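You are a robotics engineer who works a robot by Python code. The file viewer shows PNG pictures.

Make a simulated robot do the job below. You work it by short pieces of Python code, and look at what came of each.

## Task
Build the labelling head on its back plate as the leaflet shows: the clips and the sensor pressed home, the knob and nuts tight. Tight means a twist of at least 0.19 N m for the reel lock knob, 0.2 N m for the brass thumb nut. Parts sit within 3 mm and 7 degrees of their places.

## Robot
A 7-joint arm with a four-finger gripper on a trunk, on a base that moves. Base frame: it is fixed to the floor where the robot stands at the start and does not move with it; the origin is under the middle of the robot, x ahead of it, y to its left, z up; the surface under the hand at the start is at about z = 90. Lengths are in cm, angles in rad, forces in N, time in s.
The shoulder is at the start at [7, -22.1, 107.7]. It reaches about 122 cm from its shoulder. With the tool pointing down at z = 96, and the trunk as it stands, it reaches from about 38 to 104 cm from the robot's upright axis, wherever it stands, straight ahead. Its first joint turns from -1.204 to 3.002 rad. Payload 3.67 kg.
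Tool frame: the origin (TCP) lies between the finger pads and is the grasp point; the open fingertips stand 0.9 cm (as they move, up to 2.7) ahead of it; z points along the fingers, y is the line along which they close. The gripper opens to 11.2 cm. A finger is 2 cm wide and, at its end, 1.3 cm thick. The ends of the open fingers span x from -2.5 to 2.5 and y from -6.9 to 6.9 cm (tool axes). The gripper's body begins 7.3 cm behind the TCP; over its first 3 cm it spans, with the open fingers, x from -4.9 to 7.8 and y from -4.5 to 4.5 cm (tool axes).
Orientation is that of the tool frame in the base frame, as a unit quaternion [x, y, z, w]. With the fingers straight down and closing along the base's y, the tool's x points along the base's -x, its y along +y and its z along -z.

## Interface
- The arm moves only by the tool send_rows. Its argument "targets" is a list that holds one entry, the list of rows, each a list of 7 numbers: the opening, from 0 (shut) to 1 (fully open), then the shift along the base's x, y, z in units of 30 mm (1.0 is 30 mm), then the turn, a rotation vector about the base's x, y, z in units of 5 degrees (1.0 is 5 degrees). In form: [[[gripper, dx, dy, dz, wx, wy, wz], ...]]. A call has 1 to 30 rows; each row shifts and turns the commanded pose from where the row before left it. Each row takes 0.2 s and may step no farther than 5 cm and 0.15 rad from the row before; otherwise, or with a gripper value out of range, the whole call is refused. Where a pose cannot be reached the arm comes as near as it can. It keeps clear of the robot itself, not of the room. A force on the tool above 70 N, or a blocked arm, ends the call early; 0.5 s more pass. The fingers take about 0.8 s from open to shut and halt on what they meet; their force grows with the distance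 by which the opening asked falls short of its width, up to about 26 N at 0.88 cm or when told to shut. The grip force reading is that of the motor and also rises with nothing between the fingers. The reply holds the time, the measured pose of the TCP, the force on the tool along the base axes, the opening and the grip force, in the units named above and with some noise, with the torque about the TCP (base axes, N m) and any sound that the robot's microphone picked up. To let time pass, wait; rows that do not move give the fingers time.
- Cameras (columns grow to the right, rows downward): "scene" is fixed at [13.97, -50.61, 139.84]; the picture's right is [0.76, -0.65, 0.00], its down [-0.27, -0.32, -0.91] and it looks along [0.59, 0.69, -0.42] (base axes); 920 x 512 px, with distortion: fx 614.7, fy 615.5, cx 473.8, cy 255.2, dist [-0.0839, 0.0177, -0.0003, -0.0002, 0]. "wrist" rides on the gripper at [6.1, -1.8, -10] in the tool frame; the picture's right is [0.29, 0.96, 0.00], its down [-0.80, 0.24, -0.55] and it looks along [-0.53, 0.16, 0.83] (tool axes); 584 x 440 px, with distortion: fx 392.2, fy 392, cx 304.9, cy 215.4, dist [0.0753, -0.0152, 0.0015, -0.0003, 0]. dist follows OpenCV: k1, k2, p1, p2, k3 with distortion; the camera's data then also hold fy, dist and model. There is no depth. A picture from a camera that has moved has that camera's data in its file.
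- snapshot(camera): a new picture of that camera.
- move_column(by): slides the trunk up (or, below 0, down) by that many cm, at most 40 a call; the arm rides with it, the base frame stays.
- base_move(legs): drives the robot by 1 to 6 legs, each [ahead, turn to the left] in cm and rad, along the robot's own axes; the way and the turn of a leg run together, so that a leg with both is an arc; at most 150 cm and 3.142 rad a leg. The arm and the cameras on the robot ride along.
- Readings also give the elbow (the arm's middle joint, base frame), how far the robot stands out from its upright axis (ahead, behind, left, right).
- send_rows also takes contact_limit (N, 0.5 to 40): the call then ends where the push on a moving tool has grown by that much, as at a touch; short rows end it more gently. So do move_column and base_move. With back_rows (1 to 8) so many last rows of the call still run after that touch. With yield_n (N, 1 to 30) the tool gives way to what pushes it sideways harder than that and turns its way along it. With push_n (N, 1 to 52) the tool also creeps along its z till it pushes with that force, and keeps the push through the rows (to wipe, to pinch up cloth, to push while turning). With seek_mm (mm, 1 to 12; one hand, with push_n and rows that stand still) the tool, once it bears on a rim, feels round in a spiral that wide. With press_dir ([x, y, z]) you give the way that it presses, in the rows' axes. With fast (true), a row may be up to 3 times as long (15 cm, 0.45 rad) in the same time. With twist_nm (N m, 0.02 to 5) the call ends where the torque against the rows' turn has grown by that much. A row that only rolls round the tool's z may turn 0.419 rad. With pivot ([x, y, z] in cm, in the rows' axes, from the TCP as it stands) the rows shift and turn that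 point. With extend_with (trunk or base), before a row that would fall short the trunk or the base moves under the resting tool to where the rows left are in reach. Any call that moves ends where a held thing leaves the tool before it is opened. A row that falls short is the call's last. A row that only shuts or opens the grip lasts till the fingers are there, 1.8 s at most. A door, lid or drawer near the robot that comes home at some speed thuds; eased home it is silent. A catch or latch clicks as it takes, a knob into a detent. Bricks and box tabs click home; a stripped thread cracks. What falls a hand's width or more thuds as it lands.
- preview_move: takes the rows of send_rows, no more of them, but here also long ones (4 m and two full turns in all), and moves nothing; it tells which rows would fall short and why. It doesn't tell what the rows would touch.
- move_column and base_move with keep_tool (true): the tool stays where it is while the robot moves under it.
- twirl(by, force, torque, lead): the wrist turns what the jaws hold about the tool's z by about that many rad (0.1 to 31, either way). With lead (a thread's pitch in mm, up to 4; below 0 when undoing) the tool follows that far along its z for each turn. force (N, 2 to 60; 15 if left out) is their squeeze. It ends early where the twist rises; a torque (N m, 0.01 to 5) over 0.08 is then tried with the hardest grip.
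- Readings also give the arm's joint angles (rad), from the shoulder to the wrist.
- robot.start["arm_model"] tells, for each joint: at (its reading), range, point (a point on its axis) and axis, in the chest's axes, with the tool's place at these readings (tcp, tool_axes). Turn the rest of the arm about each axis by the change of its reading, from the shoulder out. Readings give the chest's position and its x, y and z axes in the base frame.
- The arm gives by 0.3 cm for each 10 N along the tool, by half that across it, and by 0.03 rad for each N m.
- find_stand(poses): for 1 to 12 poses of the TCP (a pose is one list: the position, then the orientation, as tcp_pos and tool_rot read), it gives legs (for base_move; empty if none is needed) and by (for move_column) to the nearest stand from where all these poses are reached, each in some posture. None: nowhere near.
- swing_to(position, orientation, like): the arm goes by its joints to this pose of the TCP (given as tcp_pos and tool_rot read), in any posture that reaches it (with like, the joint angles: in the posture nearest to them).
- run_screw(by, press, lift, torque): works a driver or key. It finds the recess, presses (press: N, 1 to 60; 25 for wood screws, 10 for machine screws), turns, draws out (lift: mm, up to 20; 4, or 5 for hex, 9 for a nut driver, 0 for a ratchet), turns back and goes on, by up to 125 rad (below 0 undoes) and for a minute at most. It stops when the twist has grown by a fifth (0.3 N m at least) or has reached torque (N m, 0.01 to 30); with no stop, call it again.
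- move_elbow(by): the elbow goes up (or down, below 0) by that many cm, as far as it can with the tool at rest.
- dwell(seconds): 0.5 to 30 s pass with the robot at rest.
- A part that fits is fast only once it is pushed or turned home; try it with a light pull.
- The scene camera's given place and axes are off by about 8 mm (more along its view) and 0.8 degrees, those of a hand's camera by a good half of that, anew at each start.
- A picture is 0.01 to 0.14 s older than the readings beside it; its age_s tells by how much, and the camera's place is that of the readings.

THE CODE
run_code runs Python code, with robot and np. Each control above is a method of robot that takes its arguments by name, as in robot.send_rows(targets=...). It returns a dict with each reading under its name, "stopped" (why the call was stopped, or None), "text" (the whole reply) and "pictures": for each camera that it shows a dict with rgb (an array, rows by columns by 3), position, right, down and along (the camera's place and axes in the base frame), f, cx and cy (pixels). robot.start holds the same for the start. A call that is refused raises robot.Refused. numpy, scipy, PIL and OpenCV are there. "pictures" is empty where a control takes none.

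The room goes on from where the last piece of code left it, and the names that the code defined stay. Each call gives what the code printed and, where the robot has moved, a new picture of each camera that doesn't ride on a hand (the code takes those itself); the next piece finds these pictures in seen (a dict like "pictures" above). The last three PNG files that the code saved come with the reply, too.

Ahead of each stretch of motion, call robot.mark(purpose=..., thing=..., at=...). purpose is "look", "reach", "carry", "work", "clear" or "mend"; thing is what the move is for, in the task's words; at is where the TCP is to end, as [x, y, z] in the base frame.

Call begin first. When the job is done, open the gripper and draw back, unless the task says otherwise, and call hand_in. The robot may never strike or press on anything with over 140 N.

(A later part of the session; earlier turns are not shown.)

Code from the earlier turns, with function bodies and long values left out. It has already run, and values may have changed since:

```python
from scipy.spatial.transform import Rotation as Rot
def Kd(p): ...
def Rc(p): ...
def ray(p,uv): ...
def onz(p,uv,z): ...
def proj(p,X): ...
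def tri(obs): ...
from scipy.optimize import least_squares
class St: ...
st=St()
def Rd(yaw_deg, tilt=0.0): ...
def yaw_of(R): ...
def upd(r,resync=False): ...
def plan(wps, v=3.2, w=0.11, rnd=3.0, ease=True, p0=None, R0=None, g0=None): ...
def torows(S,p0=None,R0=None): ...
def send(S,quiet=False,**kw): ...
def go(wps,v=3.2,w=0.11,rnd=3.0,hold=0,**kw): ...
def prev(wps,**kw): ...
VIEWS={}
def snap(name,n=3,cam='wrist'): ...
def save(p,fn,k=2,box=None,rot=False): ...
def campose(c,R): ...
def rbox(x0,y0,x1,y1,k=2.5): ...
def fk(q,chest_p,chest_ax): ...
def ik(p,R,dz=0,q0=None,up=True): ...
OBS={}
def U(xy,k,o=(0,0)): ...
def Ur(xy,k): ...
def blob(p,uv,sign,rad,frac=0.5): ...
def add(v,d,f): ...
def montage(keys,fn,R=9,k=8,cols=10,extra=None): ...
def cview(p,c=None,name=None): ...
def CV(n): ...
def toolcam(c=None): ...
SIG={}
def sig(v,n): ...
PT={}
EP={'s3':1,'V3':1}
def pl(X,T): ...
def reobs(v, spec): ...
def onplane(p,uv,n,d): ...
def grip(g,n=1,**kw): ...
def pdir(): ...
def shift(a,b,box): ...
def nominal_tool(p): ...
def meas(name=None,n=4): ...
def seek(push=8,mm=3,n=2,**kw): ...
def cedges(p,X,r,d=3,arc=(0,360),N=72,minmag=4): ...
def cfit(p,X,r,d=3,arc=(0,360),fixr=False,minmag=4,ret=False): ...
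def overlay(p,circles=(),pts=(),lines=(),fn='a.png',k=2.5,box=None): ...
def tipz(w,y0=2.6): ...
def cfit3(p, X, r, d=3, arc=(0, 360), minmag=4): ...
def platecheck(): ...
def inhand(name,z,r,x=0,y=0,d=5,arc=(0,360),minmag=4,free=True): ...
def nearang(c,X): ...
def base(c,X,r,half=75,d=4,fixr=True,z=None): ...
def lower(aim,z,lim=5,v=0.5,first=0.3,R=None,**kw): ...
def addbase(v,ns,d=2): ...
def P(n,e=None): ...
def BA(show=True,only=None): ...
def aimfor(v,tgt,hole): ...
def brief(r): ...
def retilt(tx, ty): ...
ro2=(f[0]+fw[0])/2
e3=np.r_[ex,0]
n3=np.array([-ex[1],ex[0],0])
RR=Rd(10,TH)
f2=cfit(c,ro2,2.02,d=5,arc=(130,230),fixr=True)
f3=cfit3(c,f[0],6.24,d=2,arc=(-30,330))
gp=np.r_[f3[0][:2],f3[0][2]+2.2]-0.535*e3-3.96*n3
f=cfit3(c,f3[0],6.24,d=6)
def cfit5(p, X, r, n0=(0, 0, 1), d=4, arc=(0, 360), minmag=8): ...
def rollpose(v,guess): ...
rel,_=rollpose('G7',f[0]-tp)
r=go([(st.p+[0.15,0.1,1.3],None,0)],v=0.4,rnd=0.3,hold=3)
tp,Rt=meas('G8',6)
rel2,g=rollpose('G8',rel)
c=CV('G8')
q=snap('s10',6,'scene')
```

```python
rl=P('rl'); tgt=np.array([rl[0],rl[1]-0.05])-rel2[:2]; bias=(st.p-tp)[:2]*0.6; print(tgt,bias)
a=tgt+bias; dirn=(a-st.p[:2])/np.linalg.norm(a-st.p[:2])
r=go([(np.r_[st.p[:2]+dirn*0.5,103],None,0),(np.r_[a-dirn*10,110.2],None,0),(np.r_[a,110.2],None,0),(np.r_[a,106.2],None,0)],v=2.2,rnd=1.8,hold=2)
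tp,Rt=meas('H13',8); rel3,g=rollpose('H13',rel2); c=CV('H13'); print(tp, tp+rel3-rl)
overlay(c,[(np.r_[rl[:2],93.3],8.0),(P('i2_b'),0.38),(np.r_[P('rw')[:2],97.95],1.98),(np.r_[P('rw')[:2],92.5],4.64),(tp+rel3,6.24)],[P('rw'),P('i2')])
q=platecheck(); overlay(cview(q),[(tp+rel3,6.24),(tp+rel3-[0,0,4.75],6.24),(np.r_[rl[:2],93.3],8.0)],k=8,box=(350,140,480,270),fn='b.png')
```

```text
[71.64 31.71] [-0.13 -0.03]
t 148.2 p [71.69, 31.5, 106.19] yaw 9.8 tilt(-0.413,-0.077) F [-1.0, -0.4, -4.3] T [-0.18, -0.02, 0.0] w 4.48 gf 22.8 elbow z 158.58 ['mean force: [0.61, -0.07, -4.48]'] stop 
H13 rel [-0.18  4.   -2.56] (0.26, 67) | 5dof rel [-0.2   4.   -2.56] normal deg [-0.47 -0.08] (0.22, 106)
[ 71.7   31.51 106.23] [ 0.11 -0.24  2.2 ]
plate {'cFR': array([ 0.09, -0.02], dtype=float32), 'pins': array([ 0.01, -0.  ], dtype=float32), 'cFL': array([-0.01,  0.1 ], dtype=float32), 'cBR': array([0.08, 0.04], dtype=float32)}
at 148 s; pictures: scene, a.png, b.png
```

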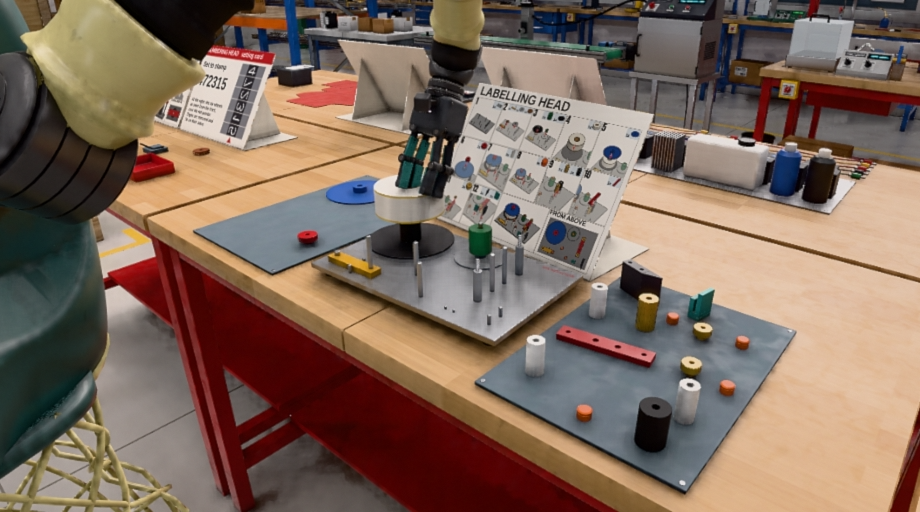

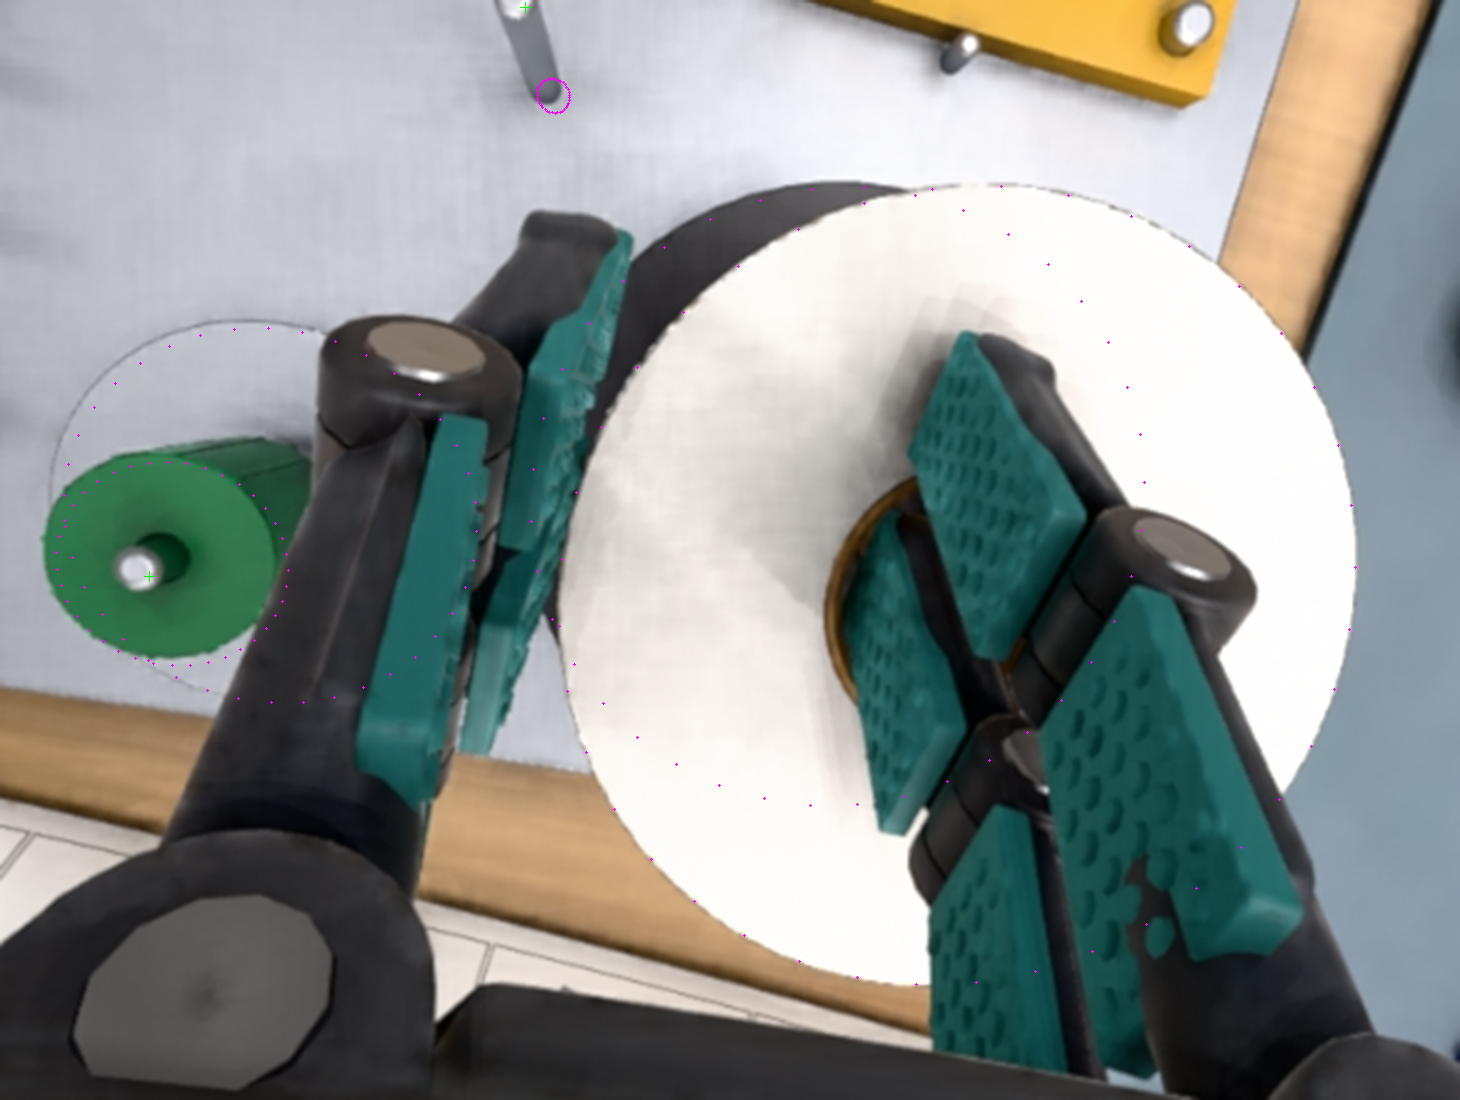

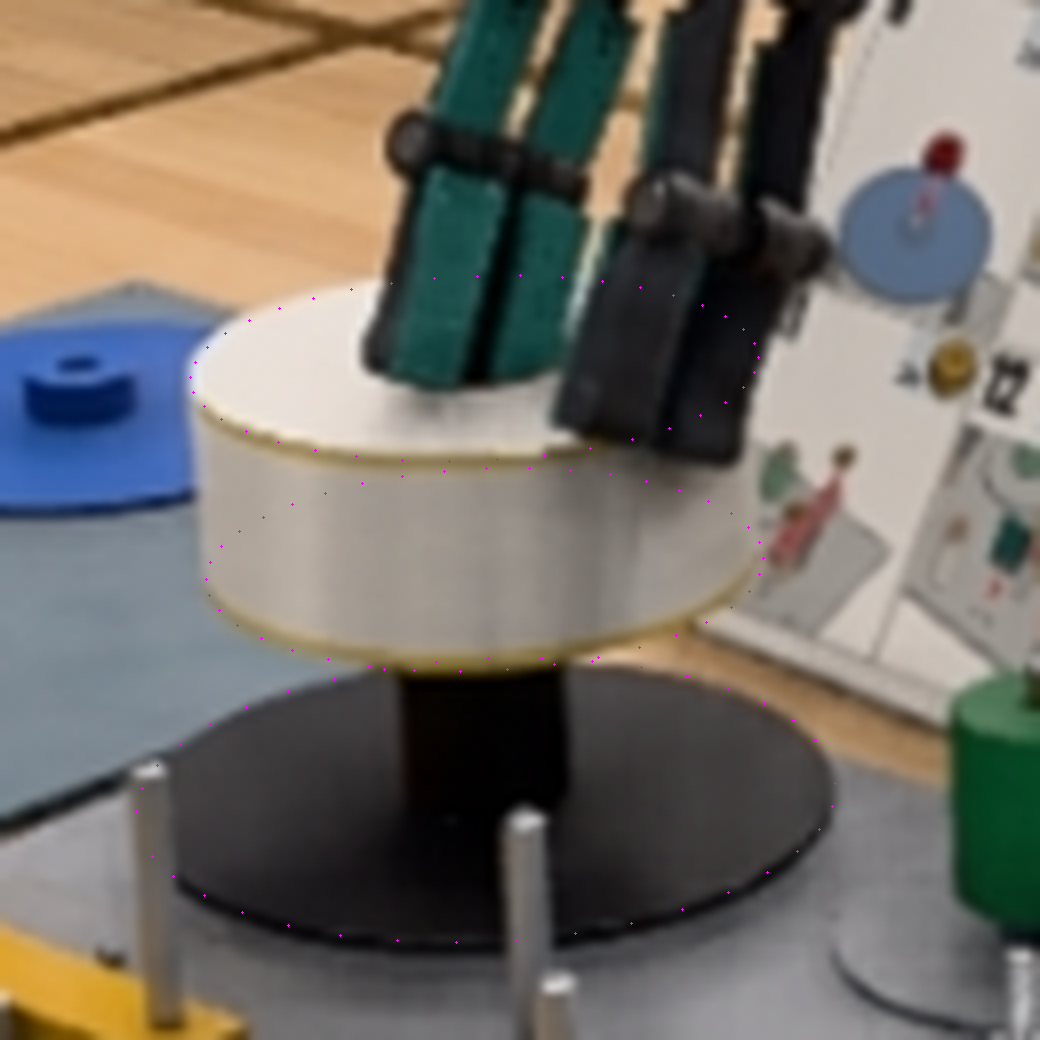

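```python
add('H13',dict(rw=(138,569,1,9),pv=(1194,21,1,9),stb=(968,45)),lambda x:U(x,2.5)); 
b=cfit(c,P('i2_b')+[-.15,-.15,0],0.375,d=3,arc=(-60,120),fixr=True); print('i2_b',b[0]-P('i2_b'))
for n in('rw','pv','stb'): print(n,onz(c,OBS['H13',n],P(n)[2])-P(n))
print('flange',cfit(c,np.r_[rl[:2],93.3],8.0,d=5,arc=(185,240),fixr=True)[0]-rl, 'grey',cfit(c,np.r_[P('rw')[:2],92.5],4.64,d=5,arc=(160,270),fixr=True)[0]-P('rw'))
OBS['H13','i2_b']=proj(c,b[0]); SIG['H13','i2_b']=0.7; SIG['H13','stb']=1.0
BA(only=['H13']); rel3,g=rollpose('H13',rel3); c=CV('H13'); print('roll-rl',c['tp']+rel3-P('rl'))
print('flange',cfit(c,np.r_[rl[:2],93.3],8.0,d=5,arc=(185,240),fixr=True)[0]-P('rl'))
```

```text
i2_b [-0.08 -0.25  0.  ]
rw [-0.01 -0.19  0.  ]
pv [-0.   -0.22  0.  ]
stb [-0.04 -0.25  0.  ]
flange [-0.04 -0.23 -8.17] grey [-0.02 -0.25 -6.43]
cost 66.5 n 305 wt [ 0.42 -0.06  0.04] [0.04 0.03 0.07] wr [-0.49 -0.08  0.08] [0.07 0.07 0.07] T {1: (array([ 0.87, -1.16]), 1.73)}
H13 [0.02 0.2  0.  ] [ 0.06 -0.01 -0.02]
i2 [65.27 25.01 98.06] [0.04 0.05 0.07] H13_b(0.1,0.6) V1(-0.4,-0.5) V1_b(-0.0,0.1) V2(0.3,0.0) s2(-0.1,0.0) s3(-0.3,-0.0)
pv [57.67 38.21 94.11] [0.05 0.06 0.07] H13(0.1,-0.2) H3(-0.2,-0.2) H4(-0.2,0.3) H5(0.3,0.3) V1(0.0,-0.0) V1_b(-0.2,0.2) s2(0.2,0.6) s3(0.1,0.3)
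rw [77.44 23.03 98.93] [0.05 0.05 0.08] H13(-0.1,-0.1) V1(-0.3,0.0) V1_b(0.3,0.2) s2(0.1,-0.2) s3(-0.2,0.2)
stb [60.26 33.66 93.61] [0.04 0.05 0.07] H1(-0.1,0.0) H13(0.5,0.6) H3(0.2,-0.3) H4(-0.1,0.5) H5(0.2,-0.1) V1(-0.1,-0.2) V1_b(-0.1,0.1) s2(-0.1,0.2) s3(0.1,-0.4)
H13 rel [-0.17  4.   -2.56] (0.26, 67) | 5dof rel [-0.2   4.   -2.56] normal deg [-0.48 -0.13] (0.21, 106)
roll-rl [ 0.13 -0.03  2.22]
flange [-0.01 -0.02 -8.16]
at 148 s; pictures: none, as the robot has not moved
```

```python
aim=st.p[:2]+[-0.14,0.03]
r=lower(aim,103.25,lim=4,v=0.25,first=0.1)
tp,Rt=meas('H14',6); rel4,g=rollpose('H14',rel3); c=CV('H14'); print(tp,'roll bottom z',tp[2]+rel4[2]-4.75)
print('flange-roll',cfit(c,np.r_[rl[:2],93.3],8.0,d=5,arc=(185,235),fixr=True)[0]-(tp+rel4)); save(c,'a.png',2)
q=platecheck(); save(q,'b.png',8,(350,140,480,270))
```

```text
t 151.2 p [71.56, 31.79, 103.27] yaw 9.8 tilt(-0.413,-0.077) F [1.3, 0.5, -4.4] T [-0.21, -0.01, 0.0] w 4.48 gf 23.9 elbow z 156.98 [] stop 
H14 rel [-0.18  4.01 -2.56] (0.23, 66) | 5dof rel [-0.2   4.   -2.57] normal deg [-0.34 -0.23] (0.22, 105)
[ 71.56  31.75 103.16] roll bottom z 95.84284999055964
flange-roll [-0.   -0.01 -7.29]
plate {'cFR': array([0.02, 0.01], dtype=float32), 'pins': array([ 0.01, -0.1 ], dtype=float32), 'cFL': array([-0.12,  0.16], dtype=float32), 'cBR': array([0.05, 0.08], dtype=float32)}
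at 151 s; pictures: scene, a.png, b.png
```

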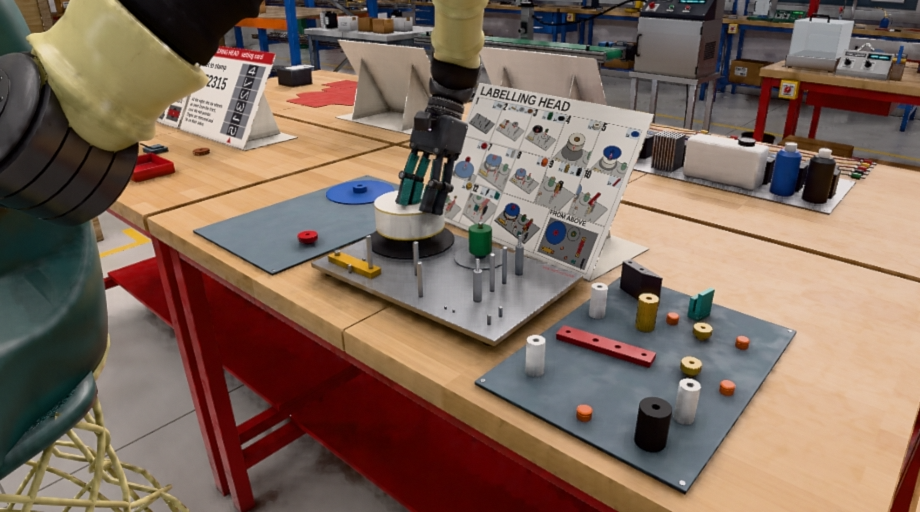

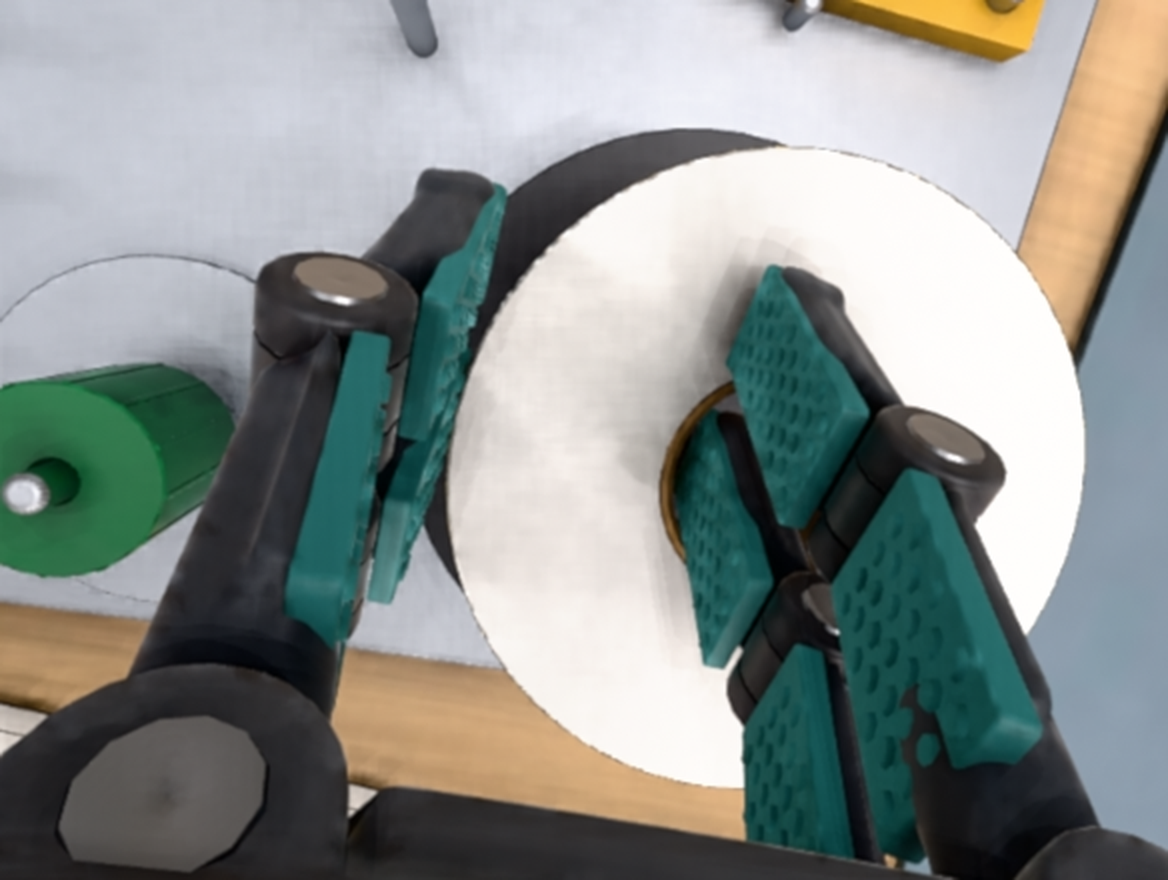

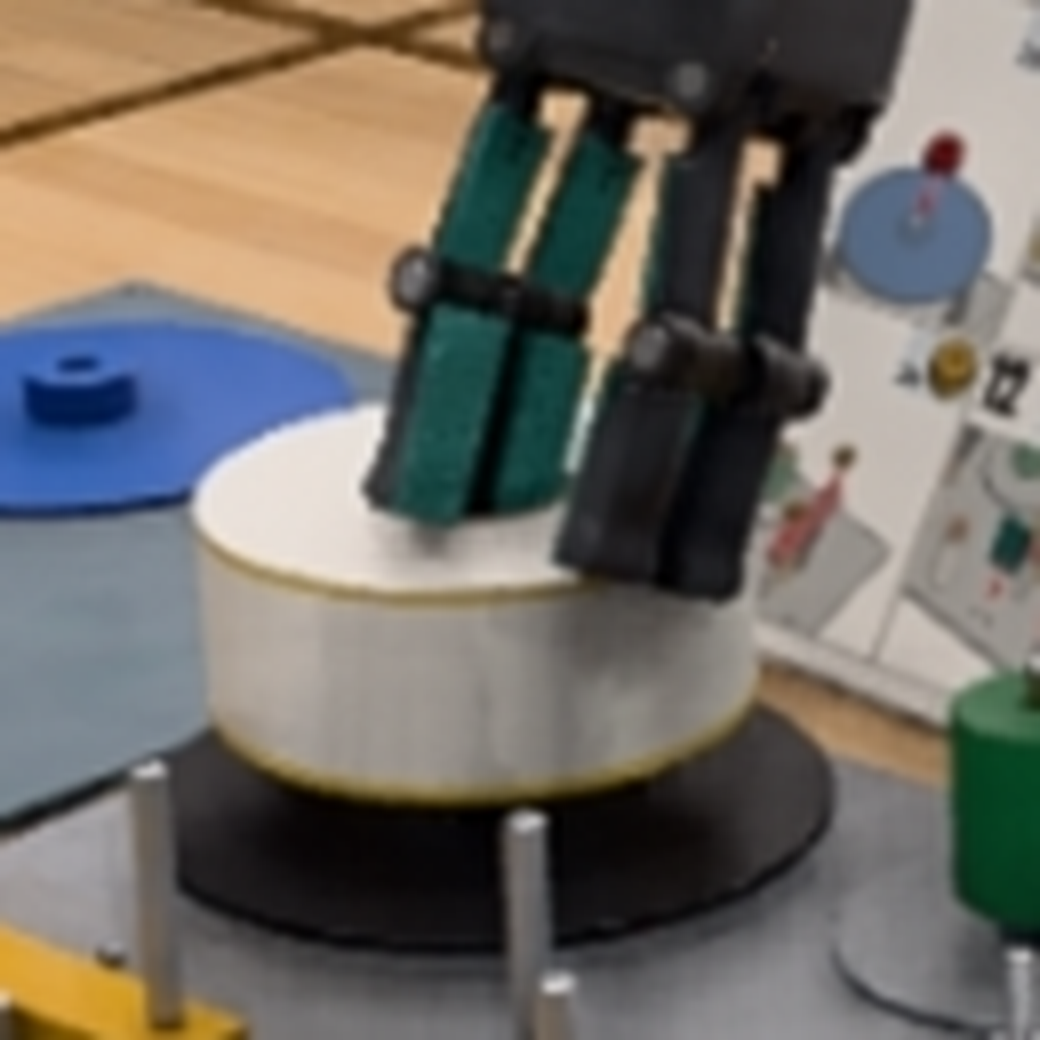

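```python
r=lower(aim,101.9,lim=3,v=0.18,first=0.1)
tp,Rt=meas('H15',4); rel5,g=rollpose('H15',rel4); print(tp,'roll bottom z',tp[2]+rel5[2]-4.75)
q=platecheck(); save(q,'b.png',8,(350,140,480,270))
```

```text
t 152.4 p [71.54, 31.59, 103.03] yaw 9.8 tilt(-0.413,-0.077) F [0.9, -1.0, -4.0] T [-0.2, 0.01, 0.01] w 4.48 gf 23.5 elbow z 157.06 [] stop stopped in row 4: the force on the tool changed by as much as was asked; the commanded pose now lies on the ro
H15 rel [-0.18  4.   -2.57] (0.22, 66) | 5dof rel [-0.2   4.   -2.57] normal deg [-0.38 -0.16] (0.22, 105)
[ 71.54  31.64 102.99] roll bottom z 95.67438992716191
plate {'cFR': array([-0.05,  0.02], dtype=float32), 'pins': array([-0.02,  0.04], dtype=float32), 'cFL': array([-0.06,  0.15], dtype=float32), 'cBR': array([0.09, 0.01], dtype=float32)}
at 152 s; pictures: scene, b.png
```

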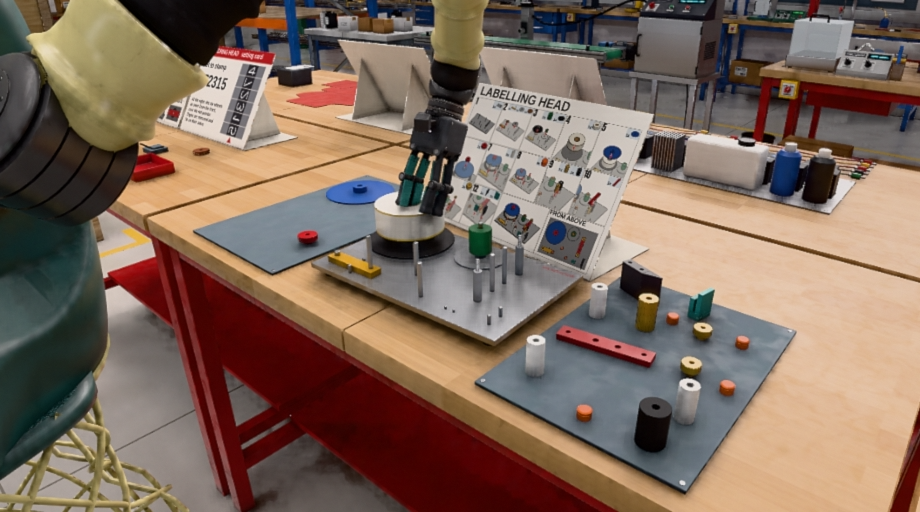

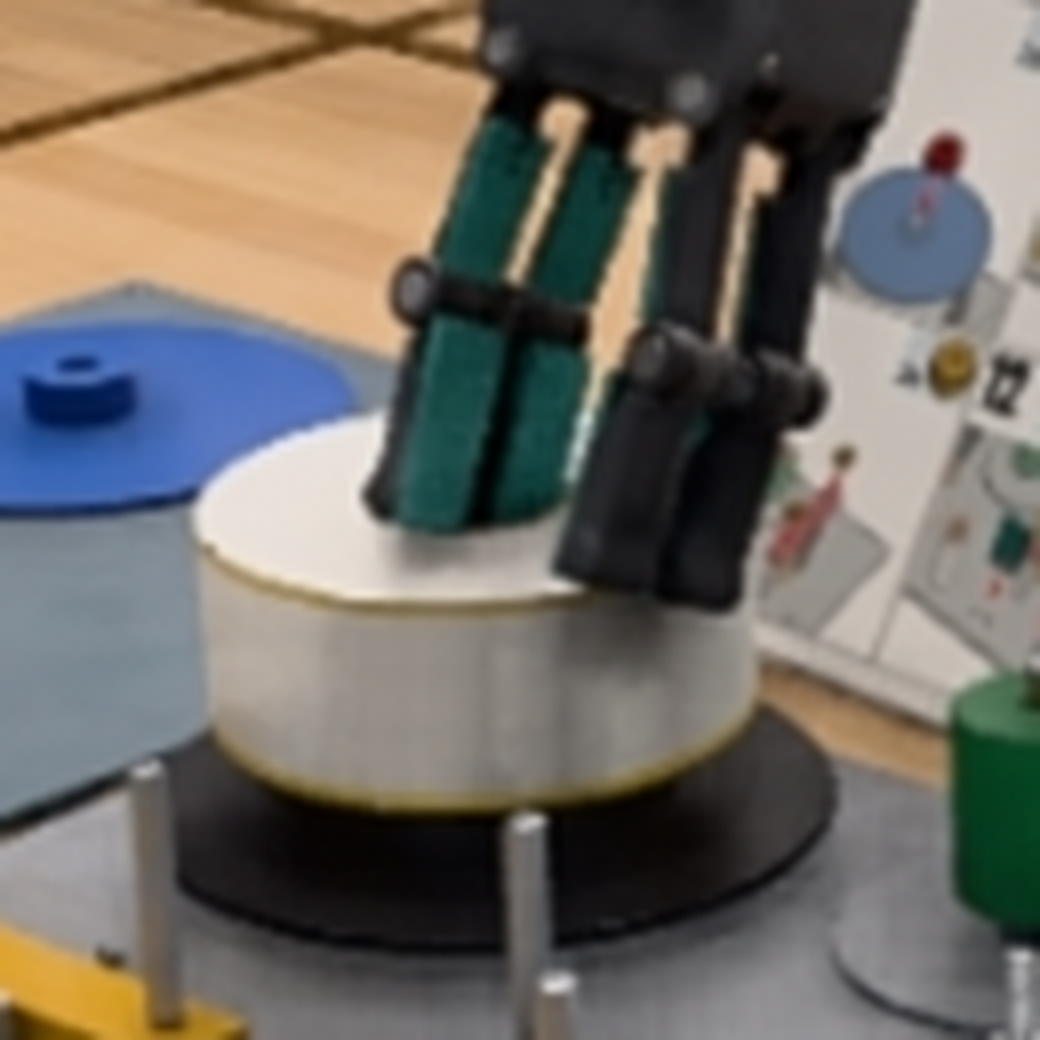

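```python
robot.mark(purpose='clear',thing='label roll',at=[float(st.p[0]),float(st.p[1]),107.])
p0=st.p.copy()
r=send([(p0+[0,0,0.08],st.R,0.375),(p0-0.04*n3+[0,0,0.12],st.R,0.42),(p0-0.06*n3+[0,0,0.12],st.R,0.42),(p0-0.06*n3+[0,0,0.12],st.R,0.42)])
print(r['text'])
q=platecheck(); cs=cview(q); overlay(cs,[(np.r_[rl[:2],98.05],6.24),(np.r_[rl[:2],93.3],6.24)],k=8,box=(350,160,480,270),fn='b.png')
```

```text
t 153.5 p [71.58, 31.62, 103.09] yaw 10.0 tilt(-0.413,-0.071) F [0.5, 0.2, 0.4] T [-0.01, 0.01, 0.01] w 4.71 gf 0.0 elbow z 156.94 [] stop 
clock: 153.5
tcp_pos: [71.58, 31.62, 103.09]
tool_rot: [-0.085, 0.973, -0.018, -0.214]
ft_force: [0.5, 0.2, 0.4]
torque: [-0.01, 0.01, 0.01]
width: 4.71
grasp_force: 0.0
joint angles: [2.412, 0.536, 0.215, 1.871, -0.515, -1.084, 0.579]
elbow: [59.08, 6.47, 156.94]
joints allow a turn about the tool's z of: [3.316, -4.014]
trunk travel left (down, up): [-70.5, 13.5]
robot x, y, heading: [1.77, 31.5, 0.461]
stands out: [77.6, 28.0, 30.0, 57.2]
chest position: [1.85, 31.51, 125.65]
chest axes: [[0.8933, 0.4495, -0.0002], [-0.4495, 0.8933, 0.0008], [0.0005, -0.0006, 1.0]]
plate {'cFR': array([0.05, 0.01], dtype=float32), 'pins': array([0.01, 0.08], dtype=float32), 'cFL': array([-0.07,  0.09], dtype=float32), 'cBR': array([0.08, 0.08], dtype=float32)}
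at 154 s; pictures: scene, b.png
```

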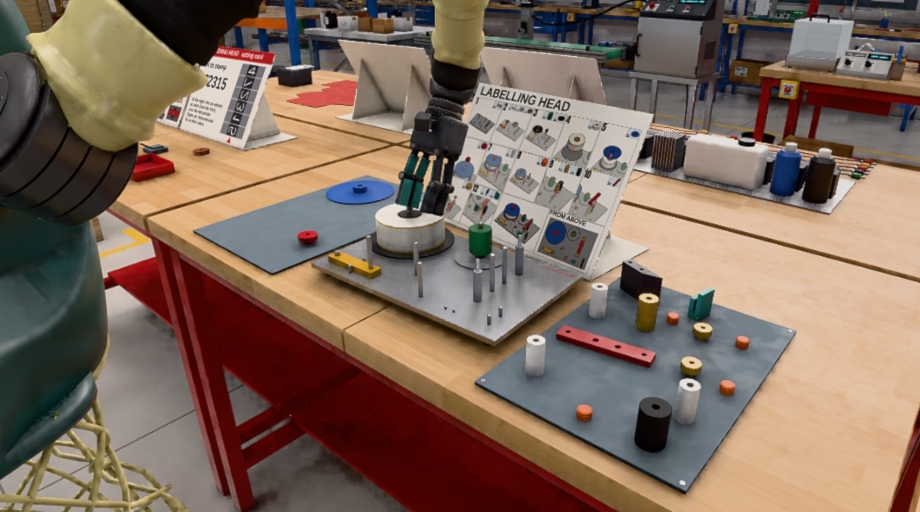

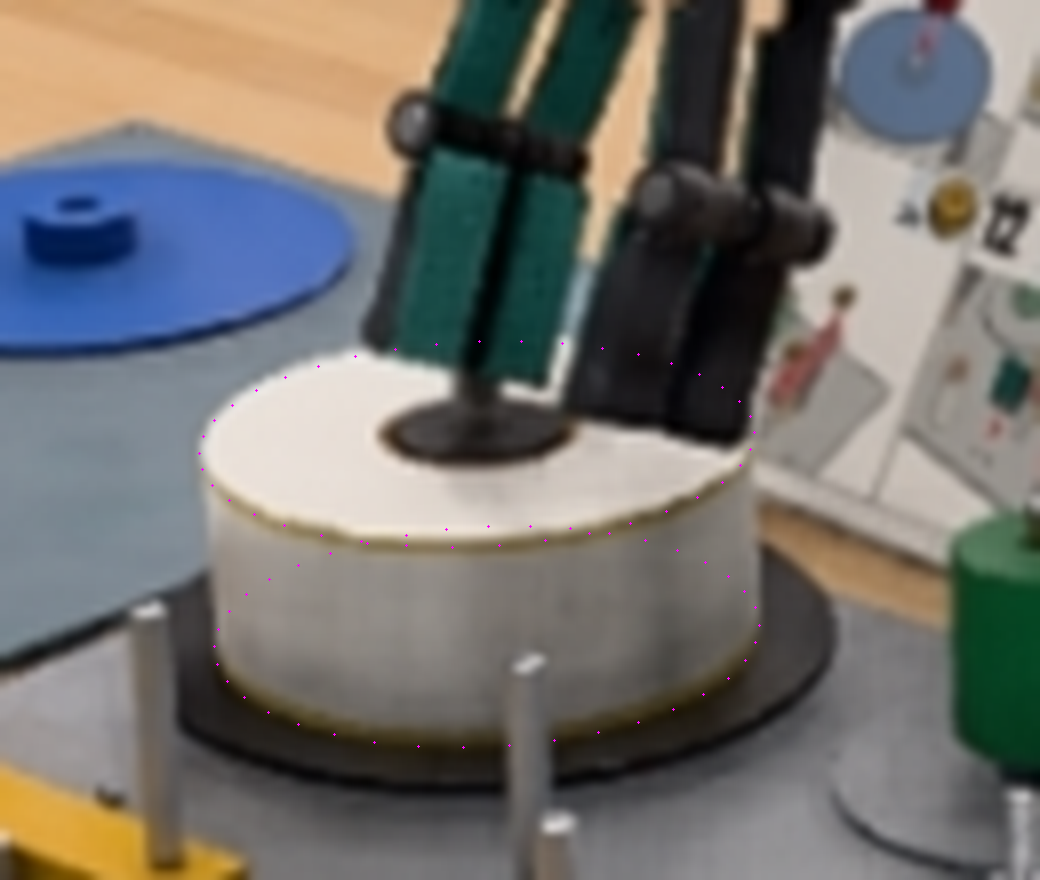

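```python
p0=st.p.copy(); bl=PT['bl'].copy(); print(bl)
robot.mark(purpose='reach',thing='blue outer flange',at=[float(bl[0]),float(bl[1]),93.75])
r=go([(p0-0.7*n3+[0,0,1.2],None,0.42),(p0-0.7*n3+[0,0,5],None,0.42),(np.r_[bl[:2]+[-2,-7],105],Rd(10),0.42),(np.r_[bl[:2],100.5],None,0.42),(np.r_[bl[:2],97.3],None,0.42)],v=3.2,rnd=1.2,hold=2)
p=snap('V14',6); EP['V14']=1; c=CV('V14'); f=cfit(c,bl,0.62,d=6); f2=cfit(c,f[0],1.63,d=3,minmag=2); print(f,f2,c['tp'],st.p); overlay(c,[(f[0],f[1]),(f2[0],f2[1])],k=2)
q=platecheck(); save(q,'b.png',8,(350,160,480,270))
```

```text
[81.11 71.1  92.21]
t 157.7 p [81.17, 71.16, 97.29] yaw 10.2 tilt(0.002,-0.004) F [-0.4, 0.2, 0.5] T [0.01, 0.01, 0.0] w 4.71 gf 0.0 elbow z 147.51 ['mean force: [0.23, 0.02, -0.34]'] stop 
(array([81.07, 71.26, 92.21]), 0.661, 0.14, 72) (array([81.03, 71.24, 92.21]), 1.63, 0.22, 72) [81.28 71.23 97.26] [81.11 71.1  97.3 ]
plate {'cFR': array([-0.  , -0.07], dtype=float32), 'pins': array([-0.02, -0.1 ], dtype=float32), 'cFL': array([-0.23,  0.1 ], dtype=float32), 'cBR': array([-0.13, -0.05], dtype=float32)}
at 158 s; pictures: scene, a.png, b.png
```

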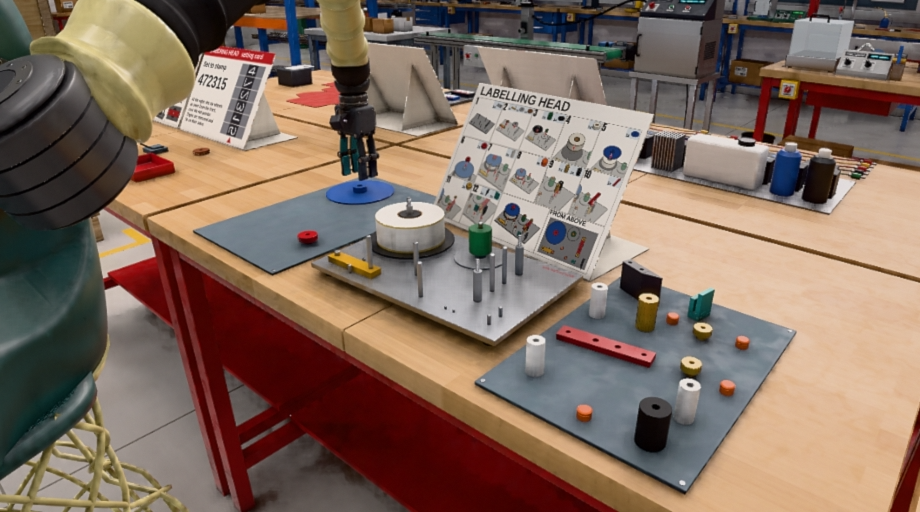

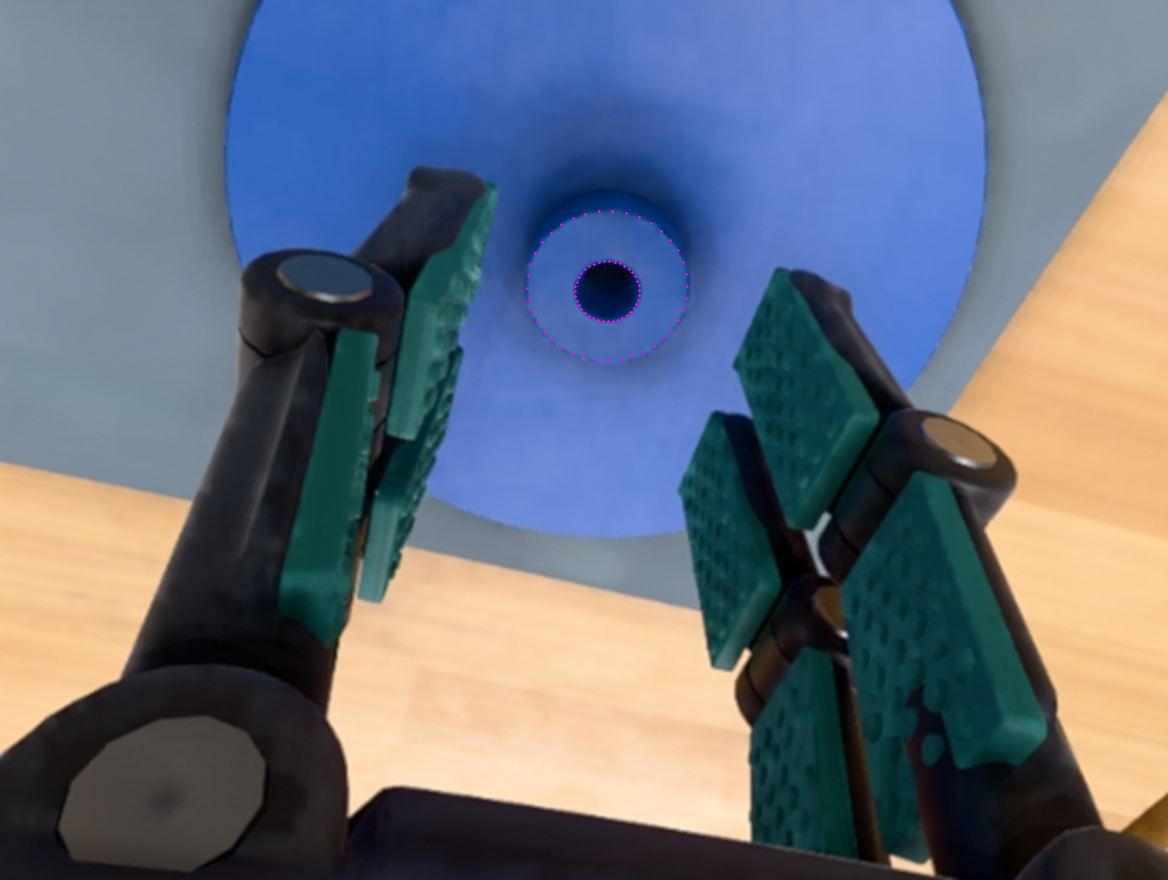

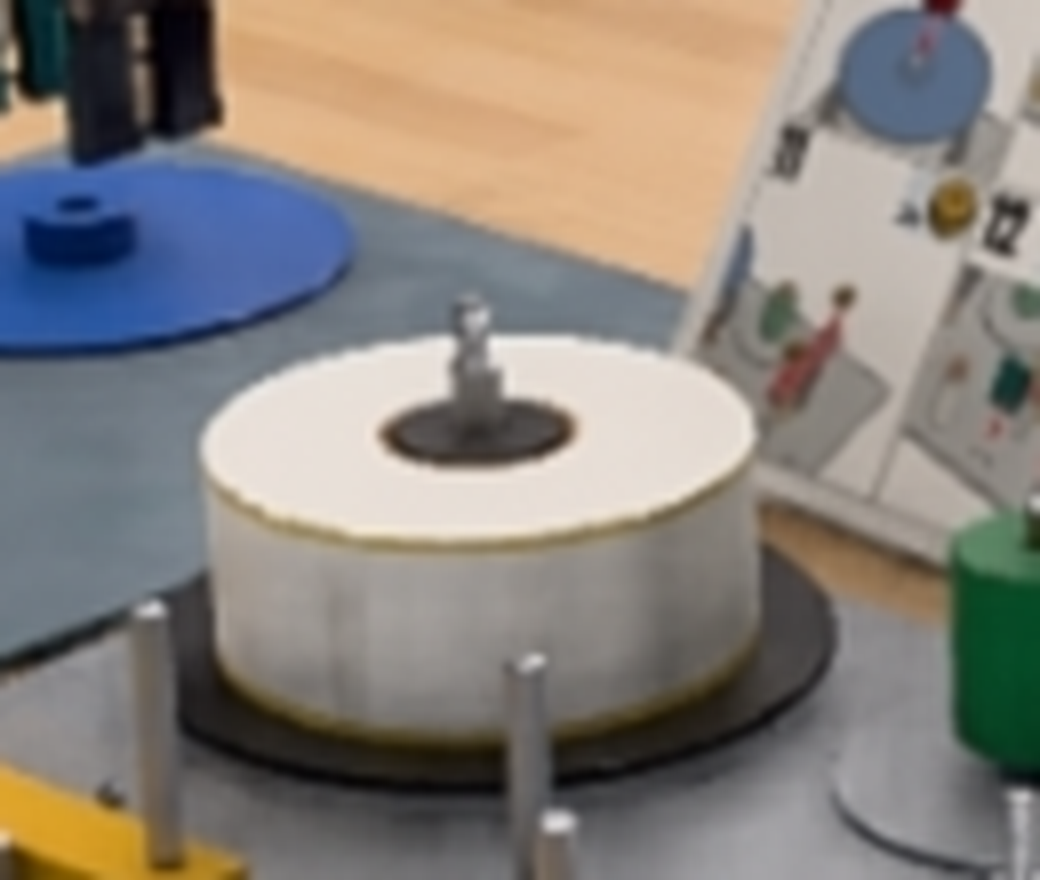

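```python
OBS['V14','bl']=proj(c,f[0])
aim=st.p[:2]+(f[0]-c['tp'])[:2]*0.8
r=go([(np.r_[aim,95.4],Rd(10),0.42),(np.r_[aim,93.85],None,0.42)],v=1.2,rnd=0.6,contact_limit=8)
r=grip(0.0,2); p=snap('G9',4); EP['G9']=1; c=CV('G9'); print(c['tp']); print(inhand('G9',1.6,0.66,free=False),inhand('G9',1.6,1.63,d=3,minmag=2))
if 2.7<r['width']<3.3:
    rl=P('rl'); robot.mark(purpose='carry',thing='blue outer flange',at=[float(rl[0]),float(rl[1]),101.6])
    r=go([(np.r_[st.p[:2],100],None,0),(np.r_[rl[:2]+[4,15],107],None,0),(np.r_[rl[:2],107],None,0),(np.r_[rl[:2],105.4],None,0)],v=3.2,rnd=2.0,hold=2)
    tp,Rt=meas('H16',6); print(inhand('H16',1.6,0.66,free=False),tp)
    q=platecheck(); overlay(cview(q),[(np.r_[rl[:2],tp[2]-3.05],8.0)],k=8,box=(350,150,480,270),fn='b.png')
    c=CV('H16'); overlay(c,[(np.r_[P('rw')[:2],97.95],1.98),(np.r_[P('rw')[:2],92.48],4.64)],[P(n) for n in ('rl','rw')],k=2)
```

```text
t 159.4 p [81.07, 71.15, 93.85] yaw 10.1 tilt(0.000,-0.004) F [0.5, 0.0, 0.2] T [-0.01, 0.02, 0.03] w 4.71 gf 0.1 elbow z 145.3 [] stop 
t 160.4 p [81.08, 71.07, 94.0] yaw 10.1 tilt(0.002,-0.004) F [-0.5, 1.3, -0.8] T [-0.09, -0.06, 0.02] w 3.15 gf 25.0 elbow z 145.36 ['mean force: [-0.24, -0.2, 0.81]'] stop 
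[81.1  71.1  93.94]
(array([ 0.06, -0.03,  1.6 ]), 0.67, 0.14, 72) (array([ 0.09, -0.02,  1.59]), 0.67, 72)
t 164.2 p [71.51, 35.75, 105.25] yaw 10.1 tilt(0.002,-0.004) F [-1.2, -0.2, -0.7] T [-0.02, -0.03, -0.01] w 3.15 gf 26.1 elbow z 165.04 ['mean force: [-0.02, 0.1, -1.71]'] stop 
(array([ 0.05, -0.04,  1.6 ]), 0.665, 0.21, 72) [ 71.53  35.66 105.21]
plate {'cFR': array([ 0.04, -0.  ], dtype=float32), 'pins': array([0.  , 0.07], dtype=float32), 'cFL': array([-0.05,  0.18], dtype=float32), 'cBR': array([0.02, 0.06], dtype=float32)}
at 164 s; pictures: scene, b.png, a.png
```

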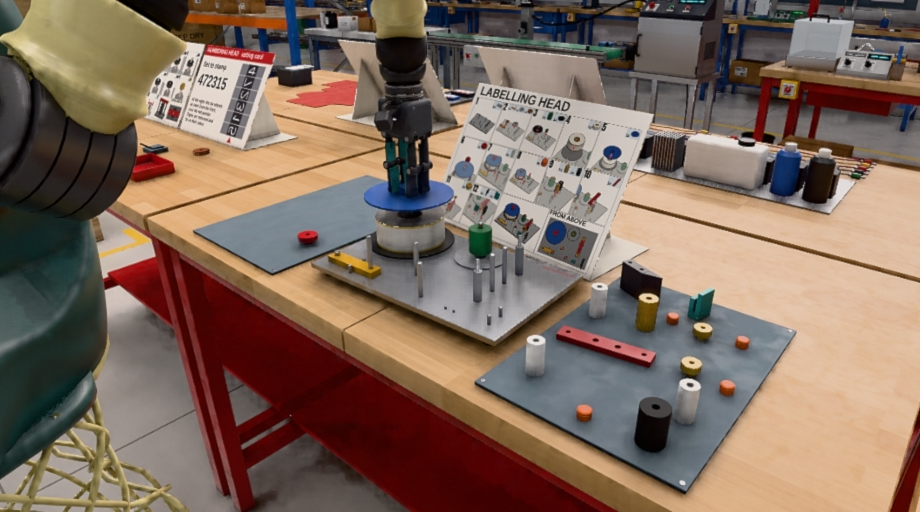

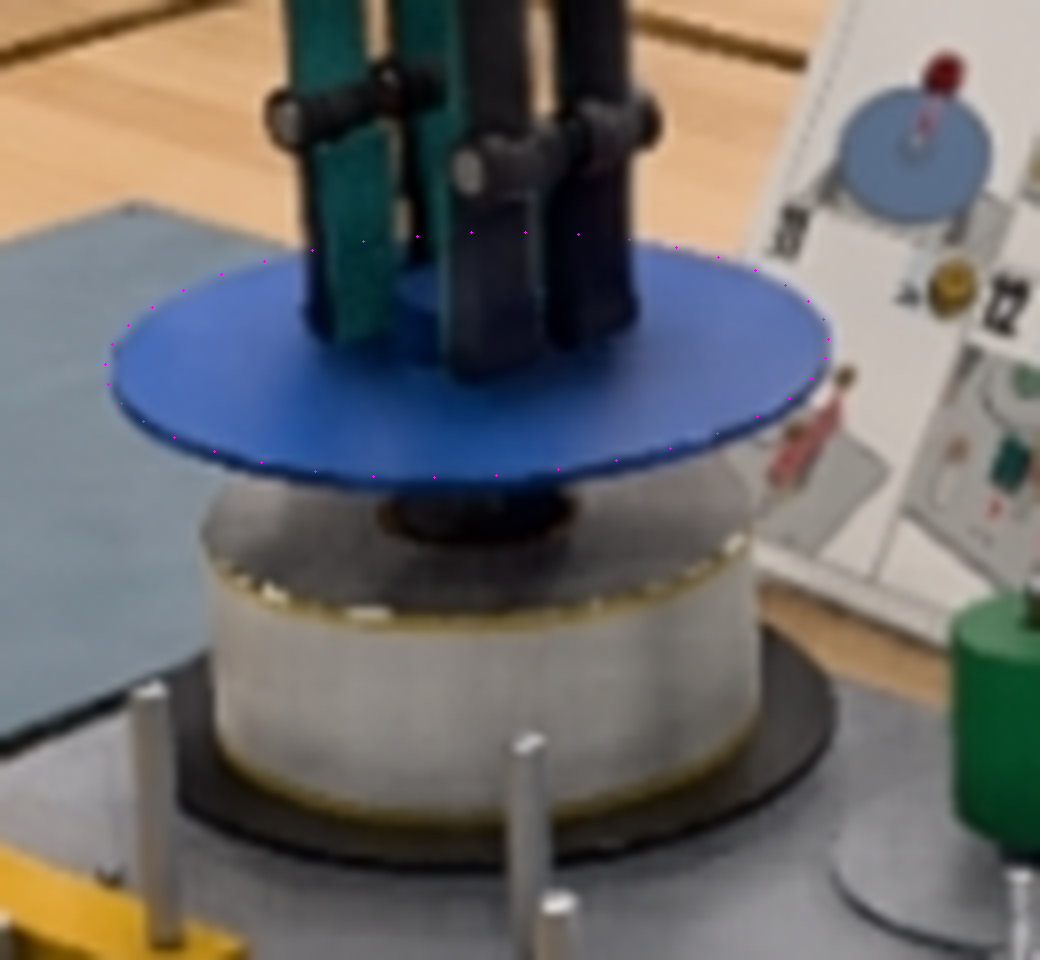

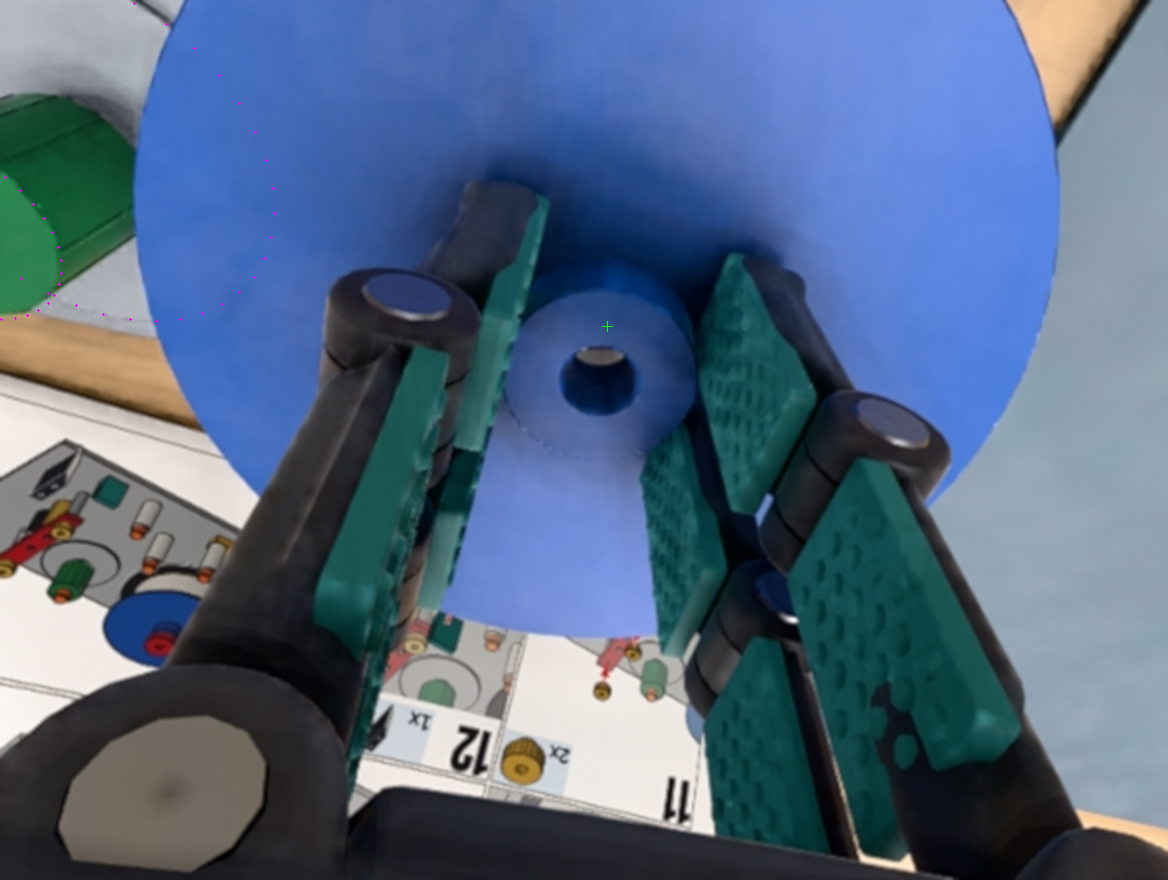

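```python
aim=aimfor('H16',P('rl')+[0,-0.03,0],[0.0,-0.02,3.35])
r=lower(aim,101.1,lim=10)
tp,Rt=meas('H17'); print(tp); save(VIEWS['H17'],'a.png',2)
q=platecheck(); save(q,'b.png',8,(350,150,480,270))
```

```text
off [-0.11  0.08] tool-cmd [ 0.11 -0.08 -0.19]
t 166.7 p [71.51, 35.79, 101.99] yaw 10.1 tilt(0.003,-0.006) F [1.4, -1.5, -1.0] T [-0.07, -0.07, -0.03] w 3.15 gf 25.9 elbow z 163.79 [] stop stopped in row 10: the force on the tool changed by as much as was asked; the commanded pose now lies on the r
[ 71.5   35.8  101.92]
plate {'cFR': array([ 0.11, -0.02], dtype=float32), 'pins': array([ 0.02, -0.01], dtype=float32), 'cFL': array([-0.01,  0.12], dtype=float32), 'cBR': array([0.03, 0.07], dtype=float32)}
at 167 s; pictures: scene, a.png, b.png
```

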